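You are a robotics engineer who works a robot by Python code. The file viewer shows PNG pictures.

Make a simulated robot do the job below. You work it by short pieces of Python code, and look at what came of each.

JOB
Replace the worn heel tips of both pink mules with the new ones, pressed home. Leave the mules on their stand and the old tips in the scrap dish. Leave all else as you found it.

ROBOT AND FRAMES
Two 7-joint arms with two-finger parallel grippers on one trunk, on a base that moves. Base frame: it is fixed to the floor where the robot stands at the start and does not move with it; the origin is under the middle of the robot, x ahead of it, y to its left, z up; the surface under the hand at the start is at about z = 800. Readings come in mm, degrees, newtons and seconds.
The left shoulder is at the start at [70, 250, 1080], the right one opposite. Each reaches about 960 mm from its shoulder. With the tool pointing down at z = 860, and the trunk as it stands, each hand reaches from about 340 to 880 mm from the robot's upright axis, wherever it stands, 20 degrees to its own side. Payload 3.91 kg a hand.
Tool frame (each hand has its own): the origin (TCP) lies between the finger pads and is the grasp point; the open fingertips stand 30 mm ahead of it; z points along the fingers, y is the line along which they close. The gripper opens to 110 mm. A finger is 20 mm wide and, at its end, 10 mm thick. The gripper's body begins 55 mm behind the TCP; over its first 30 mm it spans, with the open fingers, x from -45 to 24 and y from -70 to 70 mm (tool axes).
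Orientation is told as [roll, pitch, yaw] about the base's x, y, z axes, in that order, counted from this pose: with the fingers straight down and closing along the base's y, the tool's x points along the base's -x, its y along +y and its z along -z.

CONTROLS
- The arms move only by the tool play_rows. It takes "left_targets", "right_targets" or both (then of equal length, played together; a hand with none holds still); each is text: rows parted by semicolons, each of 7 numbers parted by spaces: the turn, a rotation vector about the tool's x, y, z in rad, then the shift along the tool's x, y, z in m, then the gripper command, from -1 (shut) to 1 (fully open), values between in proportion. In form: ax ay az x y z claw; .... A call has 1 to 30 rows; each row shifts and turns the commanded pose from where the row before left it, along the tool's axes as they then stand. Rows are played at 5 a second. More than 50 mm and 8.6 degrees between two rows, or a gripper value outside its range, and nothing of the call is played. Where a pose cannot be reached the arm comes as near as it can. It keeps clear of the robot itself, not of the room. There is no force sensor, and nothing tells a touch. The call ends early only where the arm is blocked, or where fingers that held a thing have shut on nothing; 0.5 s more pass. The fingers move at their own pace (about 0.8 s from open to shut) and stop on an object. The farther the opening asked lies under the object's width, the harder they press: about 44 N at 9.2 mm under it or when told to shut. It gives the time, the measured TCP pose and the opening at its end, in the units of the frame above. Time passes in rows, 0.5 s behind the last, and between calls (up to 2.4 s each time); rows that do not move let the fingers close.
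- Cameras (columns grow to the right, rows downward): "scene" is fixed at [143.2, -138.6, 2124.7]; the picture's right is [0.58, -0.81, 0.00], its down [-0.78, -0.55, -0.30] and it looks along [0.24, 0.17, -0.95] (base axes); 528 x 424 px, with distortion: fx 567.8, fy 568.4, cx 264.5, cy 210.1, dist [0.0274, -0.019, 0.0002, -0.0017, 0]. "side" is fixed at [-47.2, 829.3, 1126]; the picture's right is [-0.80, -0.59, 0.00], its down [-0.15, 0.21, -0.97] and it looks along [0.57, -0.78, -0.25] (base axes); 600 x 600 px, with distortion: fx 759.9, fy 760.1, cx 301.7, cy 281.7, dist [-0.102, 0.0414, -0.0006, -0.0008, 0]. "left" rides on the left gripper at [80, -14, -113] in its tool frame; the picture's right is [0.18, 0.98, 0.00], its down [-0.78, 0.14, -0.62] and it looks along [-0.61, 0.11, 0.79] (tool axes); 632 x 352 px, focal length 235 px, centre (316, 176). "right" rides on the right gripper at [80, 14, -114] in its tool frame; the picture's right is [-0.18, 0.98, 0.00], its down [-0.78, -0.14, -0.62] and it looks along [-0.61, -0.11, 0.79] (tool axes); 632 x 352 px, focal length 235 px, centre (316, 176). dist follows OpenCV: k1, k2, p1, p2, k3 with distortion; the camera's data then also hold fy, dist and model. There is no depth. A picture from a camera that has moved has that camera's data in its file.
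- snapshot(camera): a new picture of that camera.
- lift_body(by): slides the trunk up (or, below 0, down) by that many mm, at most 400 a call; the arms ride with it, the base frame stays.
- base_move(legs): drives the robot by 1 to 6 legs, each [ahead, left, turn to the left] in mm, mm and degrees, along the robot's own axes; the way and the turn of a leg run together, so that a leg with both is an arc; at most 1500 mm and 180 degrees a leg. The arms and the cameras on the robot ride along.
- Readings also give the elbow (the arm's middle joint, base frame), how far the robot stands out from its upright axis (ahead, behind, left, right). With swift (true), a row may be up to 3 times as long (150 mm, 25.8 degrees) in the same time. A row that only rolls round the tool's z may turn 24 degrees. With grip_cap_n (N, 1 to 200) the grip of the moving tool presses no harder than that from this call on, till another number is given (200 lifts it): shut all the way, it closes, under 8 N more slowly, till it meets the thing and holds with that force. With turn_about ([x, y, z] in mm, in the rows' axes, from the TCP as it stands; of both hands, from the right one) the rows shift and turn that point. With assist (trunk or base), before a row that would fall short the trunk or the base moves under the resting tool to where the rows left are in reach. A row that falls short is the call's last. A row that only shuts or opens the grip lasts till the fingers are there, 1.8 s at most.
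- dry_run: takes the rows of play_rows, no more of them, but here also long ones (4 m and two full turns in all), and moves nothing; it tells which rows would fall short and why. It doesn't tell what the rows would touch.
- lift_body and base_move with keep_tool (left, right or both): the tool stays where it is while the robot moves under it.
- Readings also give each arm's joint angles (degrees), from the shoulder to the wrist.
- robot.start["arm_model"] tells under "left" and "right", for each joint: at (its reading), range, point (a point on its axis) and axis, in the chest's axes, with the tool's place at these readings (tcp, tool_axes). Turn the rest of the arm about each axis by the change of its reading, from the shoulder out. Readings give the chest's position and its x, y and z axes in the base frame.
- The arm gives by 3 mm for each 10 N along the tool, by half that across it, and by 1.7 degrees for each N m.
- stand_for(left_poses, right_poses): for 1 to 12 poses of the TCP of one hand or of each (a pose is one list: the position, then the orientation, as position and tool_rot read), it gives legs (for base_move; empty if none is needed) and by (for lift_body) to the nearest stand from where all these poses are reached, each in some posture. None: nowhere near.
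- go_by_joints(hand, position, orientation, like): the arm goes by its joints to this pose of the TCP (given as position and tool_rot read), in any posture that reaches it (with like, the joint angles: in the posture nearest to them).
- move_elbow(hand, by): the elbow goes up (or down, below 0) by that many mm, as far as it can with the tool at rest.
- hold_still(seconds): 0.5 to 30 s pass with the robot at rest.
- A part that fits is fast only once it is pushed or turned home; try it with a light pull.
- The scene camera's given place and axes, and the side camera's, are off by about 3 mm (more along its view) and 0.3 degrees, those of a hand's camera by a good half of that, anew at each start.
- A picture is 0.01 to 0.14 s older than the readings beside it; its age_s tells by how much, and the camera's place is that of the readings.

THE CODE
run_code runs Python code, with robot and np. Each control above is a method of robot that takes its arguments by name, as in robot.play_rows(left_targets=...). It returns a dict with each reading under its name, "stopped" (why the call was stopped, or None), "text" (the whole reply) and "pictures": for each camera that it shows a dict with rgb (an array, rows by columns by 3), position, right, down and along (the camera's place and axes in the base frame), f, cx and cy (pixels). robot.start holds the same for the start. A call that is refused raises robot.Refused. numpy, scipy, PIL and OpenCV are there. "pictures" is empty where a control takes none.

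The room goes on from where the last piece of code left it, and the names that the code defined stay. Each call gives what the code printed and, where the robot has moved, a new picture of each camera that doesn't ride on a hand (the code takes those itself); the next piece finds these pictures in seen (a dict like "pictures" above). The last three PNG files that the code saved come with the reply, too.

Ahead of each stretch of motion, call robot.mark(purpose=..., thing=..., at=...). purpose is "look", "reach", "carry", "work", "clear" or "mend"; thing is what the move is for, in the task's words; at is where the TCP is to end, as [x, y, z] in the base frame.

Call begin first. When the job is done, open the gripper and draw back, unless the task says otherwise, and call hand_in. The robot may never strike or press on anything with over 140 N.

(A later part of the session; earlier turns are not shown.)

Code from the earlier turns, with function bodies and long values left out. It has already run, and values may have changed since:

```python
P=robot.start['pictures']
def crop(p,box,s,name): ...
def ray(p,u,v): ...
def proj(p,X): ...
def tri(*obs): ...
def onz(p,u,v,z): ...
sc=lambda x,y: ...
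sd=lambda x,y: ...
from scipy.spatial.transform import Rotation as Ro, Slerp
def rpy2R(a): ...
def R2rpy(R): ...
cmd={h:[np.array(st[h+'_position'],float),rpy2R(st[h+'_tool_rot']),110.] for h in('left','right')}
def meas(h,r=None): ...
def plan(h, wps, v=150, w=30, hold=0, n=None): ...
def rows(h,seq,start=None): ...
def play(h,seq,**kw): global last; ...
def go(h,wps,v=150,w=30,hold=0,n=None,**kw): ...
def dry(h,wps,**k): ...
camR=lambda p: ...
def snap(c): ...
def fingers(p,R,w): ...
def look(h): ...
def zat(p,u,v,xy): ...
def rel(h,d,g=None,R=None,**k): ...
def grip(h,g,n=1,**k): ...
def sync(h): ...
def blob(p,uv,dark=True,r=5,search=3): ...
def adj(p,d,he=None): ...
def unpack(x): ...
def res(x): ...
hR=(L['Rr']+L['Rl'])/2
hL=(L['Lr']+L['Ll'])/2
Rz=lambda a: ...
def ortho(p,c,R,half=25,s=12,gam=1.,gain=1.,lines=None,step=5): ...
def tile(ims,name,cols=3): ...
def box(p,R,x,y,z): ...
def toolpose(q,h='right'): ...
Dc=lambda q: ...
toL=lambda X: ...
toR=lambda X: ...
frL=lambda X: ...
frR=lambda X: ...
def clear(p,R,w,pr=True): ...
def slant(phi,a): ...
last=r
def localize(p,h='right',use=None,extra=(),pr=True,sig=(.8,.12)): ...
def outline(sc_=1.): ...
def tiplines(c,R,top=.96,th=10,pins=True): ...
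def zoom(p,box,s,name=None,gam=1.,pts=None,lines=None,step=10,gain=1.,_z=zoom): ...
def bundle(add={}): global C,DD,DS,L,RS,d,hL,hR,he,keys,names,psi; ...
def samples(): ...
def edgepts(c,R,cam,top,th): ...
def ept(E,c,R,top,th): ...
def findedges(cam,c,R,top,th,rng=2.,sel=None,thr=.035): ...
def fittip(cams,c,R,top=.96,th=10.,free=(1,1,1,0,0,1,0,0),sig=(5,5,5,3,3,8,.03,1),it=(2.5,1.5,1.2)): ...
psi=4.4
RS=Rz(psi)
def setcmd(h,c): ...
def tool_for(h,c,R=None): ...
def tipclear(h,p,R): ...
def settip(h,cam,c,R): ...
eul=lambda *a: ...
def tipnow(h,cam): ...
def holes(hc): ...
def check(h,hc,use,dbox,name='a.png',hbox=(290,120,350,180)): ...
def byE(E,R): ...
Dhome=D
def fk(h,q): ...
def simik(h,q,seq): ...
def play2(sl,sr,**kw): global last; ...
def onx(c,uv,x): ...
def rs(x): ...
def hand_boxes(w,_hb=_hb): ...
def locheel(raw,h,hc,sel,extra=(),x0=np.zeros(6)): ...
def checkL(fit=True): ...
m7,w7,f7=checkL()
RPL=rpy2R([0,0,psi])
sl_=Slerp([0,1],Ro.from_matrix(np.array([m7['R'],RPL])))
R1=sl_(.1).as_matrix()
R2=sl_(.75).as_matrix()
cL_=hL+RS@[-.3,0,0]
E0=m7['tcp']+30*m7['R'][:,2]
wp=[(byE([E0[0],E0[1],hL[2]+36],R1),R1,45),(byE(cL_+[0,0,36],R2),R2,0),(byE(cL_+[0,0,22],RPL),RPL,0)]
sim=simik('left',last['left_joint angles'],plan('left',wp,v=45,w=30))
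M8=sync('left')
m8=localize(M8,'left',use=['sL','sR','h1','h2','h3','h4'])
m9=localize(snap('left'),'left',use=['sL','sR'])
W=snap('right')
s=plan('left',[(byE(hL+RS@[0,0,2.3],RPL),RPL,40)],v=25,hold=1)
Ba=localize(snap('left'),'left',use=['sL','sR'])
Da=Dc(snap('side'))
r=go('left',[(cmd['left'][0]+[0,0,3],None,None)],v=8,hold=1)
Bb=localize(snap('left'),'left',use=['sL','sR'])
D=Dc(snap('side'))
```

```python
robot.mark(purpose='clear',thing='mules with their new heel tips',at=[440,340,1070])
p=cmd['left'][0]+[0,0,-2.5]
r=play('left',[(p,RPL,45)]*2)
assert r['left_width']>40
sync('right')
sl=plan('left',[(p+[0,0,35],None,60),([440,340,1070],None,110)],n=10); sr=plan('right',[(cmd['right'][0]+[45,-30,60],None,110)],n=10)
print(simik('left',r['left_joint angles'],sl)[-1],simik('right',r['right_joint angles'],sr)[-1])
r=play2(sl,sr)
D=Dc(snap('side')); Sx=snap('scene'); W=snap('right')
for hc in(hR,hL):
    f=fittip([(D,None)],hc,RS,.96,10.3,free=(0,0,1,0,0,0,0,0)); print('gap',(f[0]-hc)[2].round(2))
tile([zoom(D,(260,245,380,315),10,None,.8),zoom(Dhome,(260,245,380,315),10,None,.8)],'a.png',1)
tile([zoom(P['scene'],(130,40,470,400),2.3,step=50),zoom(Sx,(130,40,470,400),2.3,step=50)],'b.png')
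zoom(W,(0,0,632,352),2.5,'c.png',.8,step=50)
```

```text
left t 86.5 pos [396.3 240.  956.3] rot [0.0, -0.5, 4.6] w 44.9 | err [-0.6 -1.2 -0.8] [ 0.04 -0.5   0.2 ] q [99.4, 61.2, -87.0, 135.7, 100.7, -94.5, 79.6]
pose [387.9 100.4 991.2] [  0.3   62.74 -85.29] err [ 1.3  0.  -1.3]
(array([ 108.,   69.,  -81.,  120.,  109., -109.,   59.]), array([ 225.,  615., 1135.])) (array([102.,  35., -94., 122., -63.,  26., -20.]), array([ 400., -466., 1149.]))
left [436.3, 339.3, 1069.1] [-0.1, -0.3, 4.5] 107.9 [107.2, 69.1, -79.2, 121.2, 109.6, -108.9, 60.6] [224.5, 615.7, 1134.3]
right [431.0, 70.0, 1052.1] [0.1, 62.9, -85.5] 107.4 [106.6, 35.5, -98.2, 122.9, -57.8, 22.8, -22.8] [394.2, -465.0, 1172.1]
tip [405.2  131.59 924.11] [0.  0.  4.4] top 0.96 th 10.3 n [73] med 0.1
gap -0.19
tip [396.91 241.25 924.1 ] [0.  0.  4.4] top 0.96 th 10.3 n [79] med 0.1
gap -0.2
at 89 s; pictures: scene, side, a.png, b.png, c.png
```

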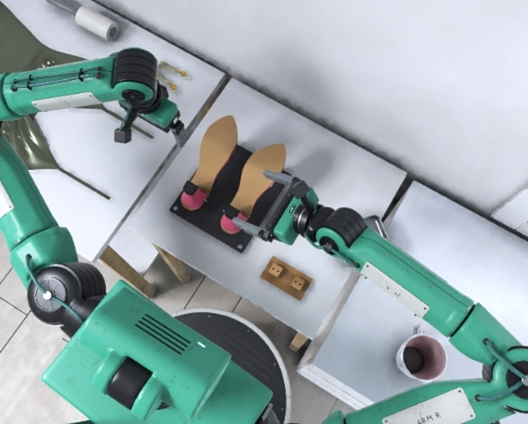

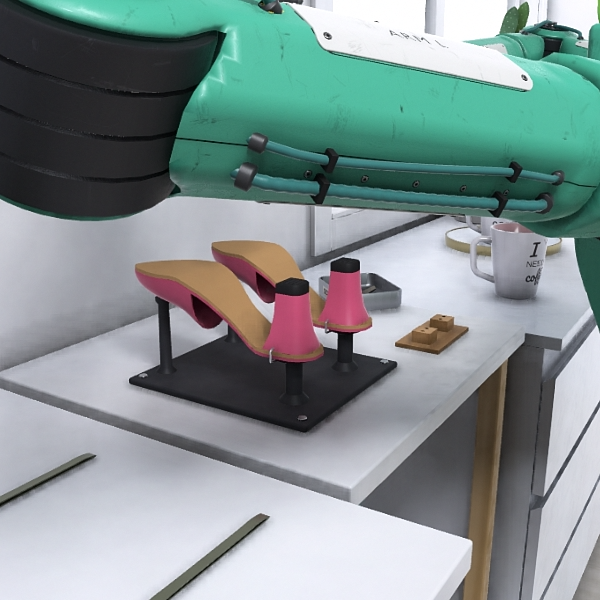

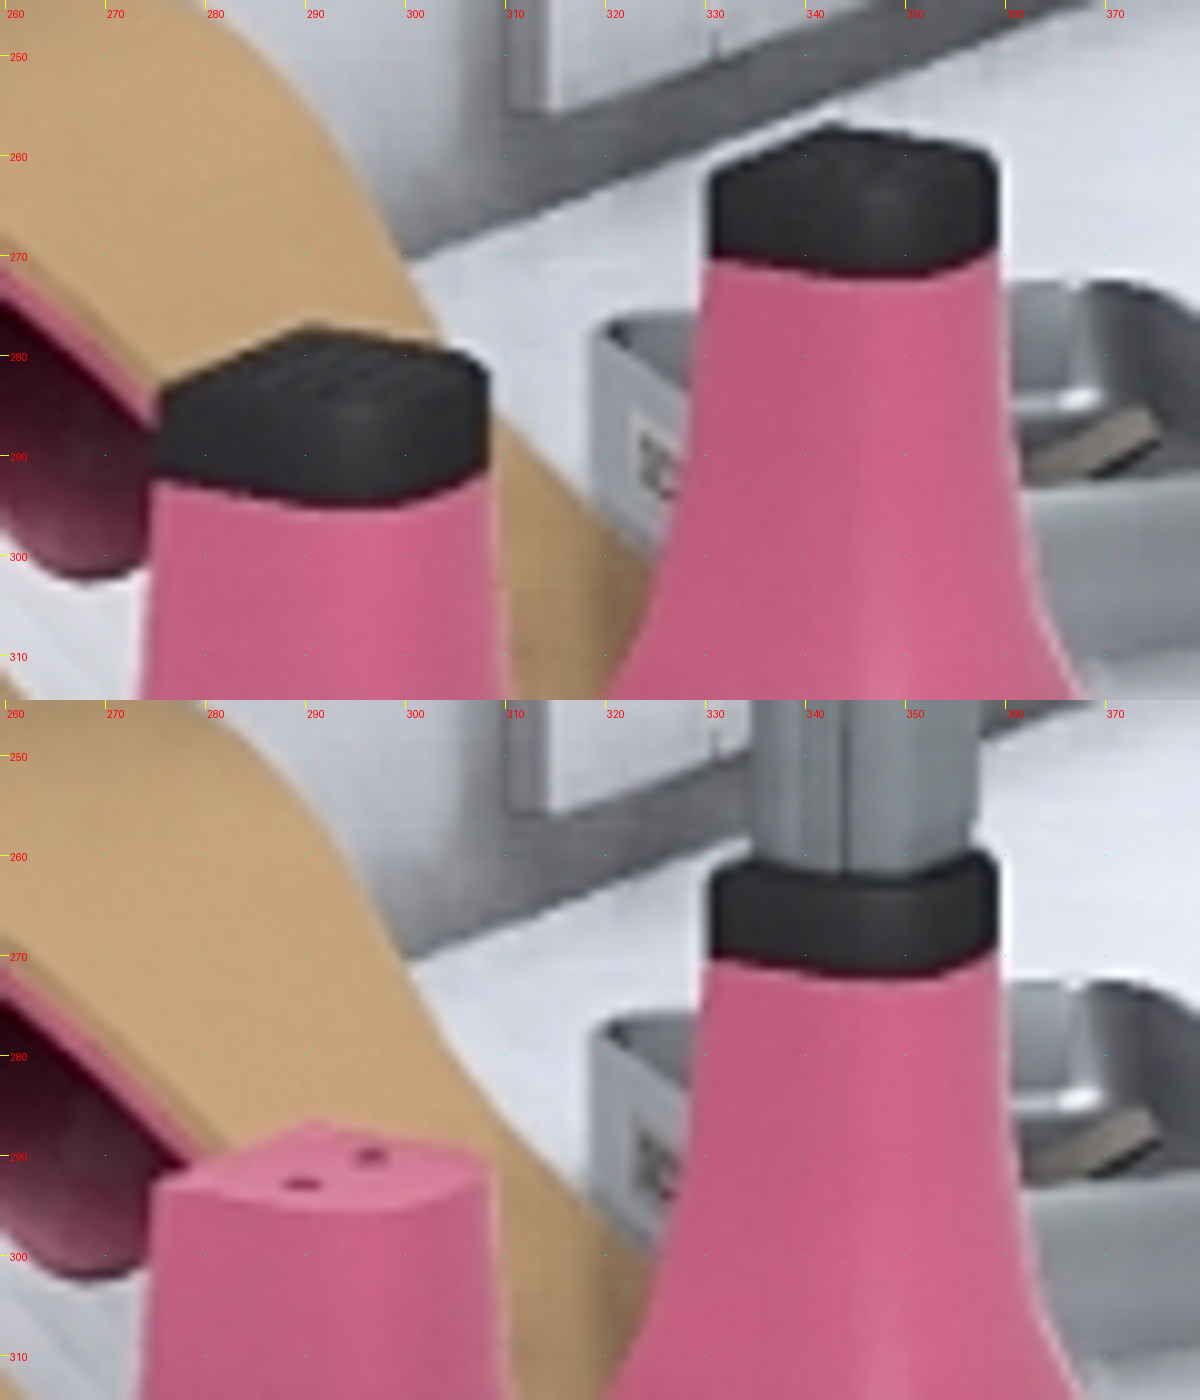

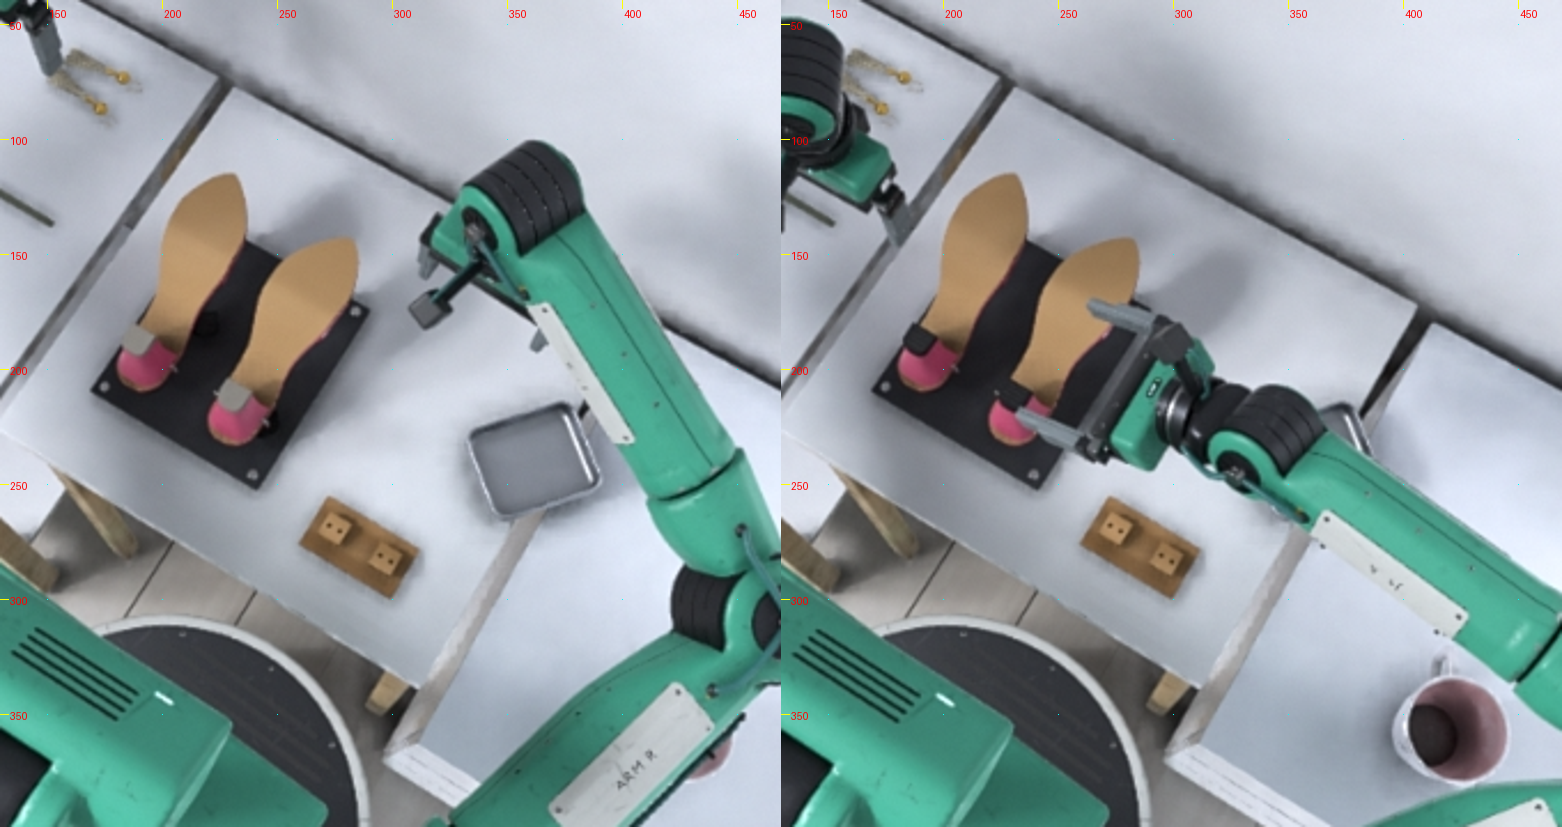

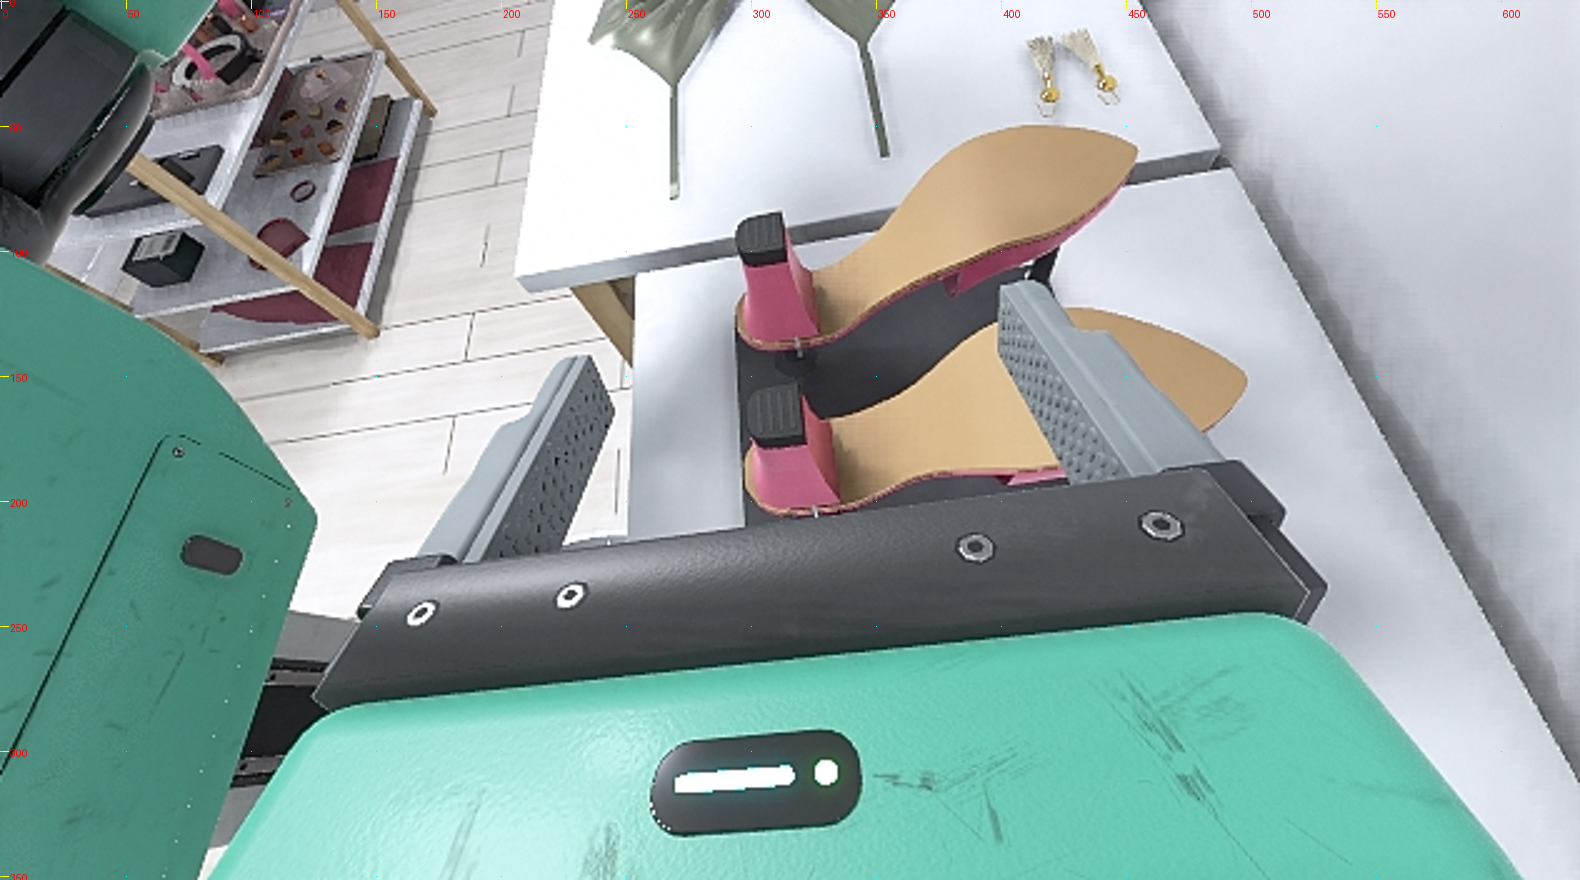

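Request:
hand_in()

```text
Handed in.
```

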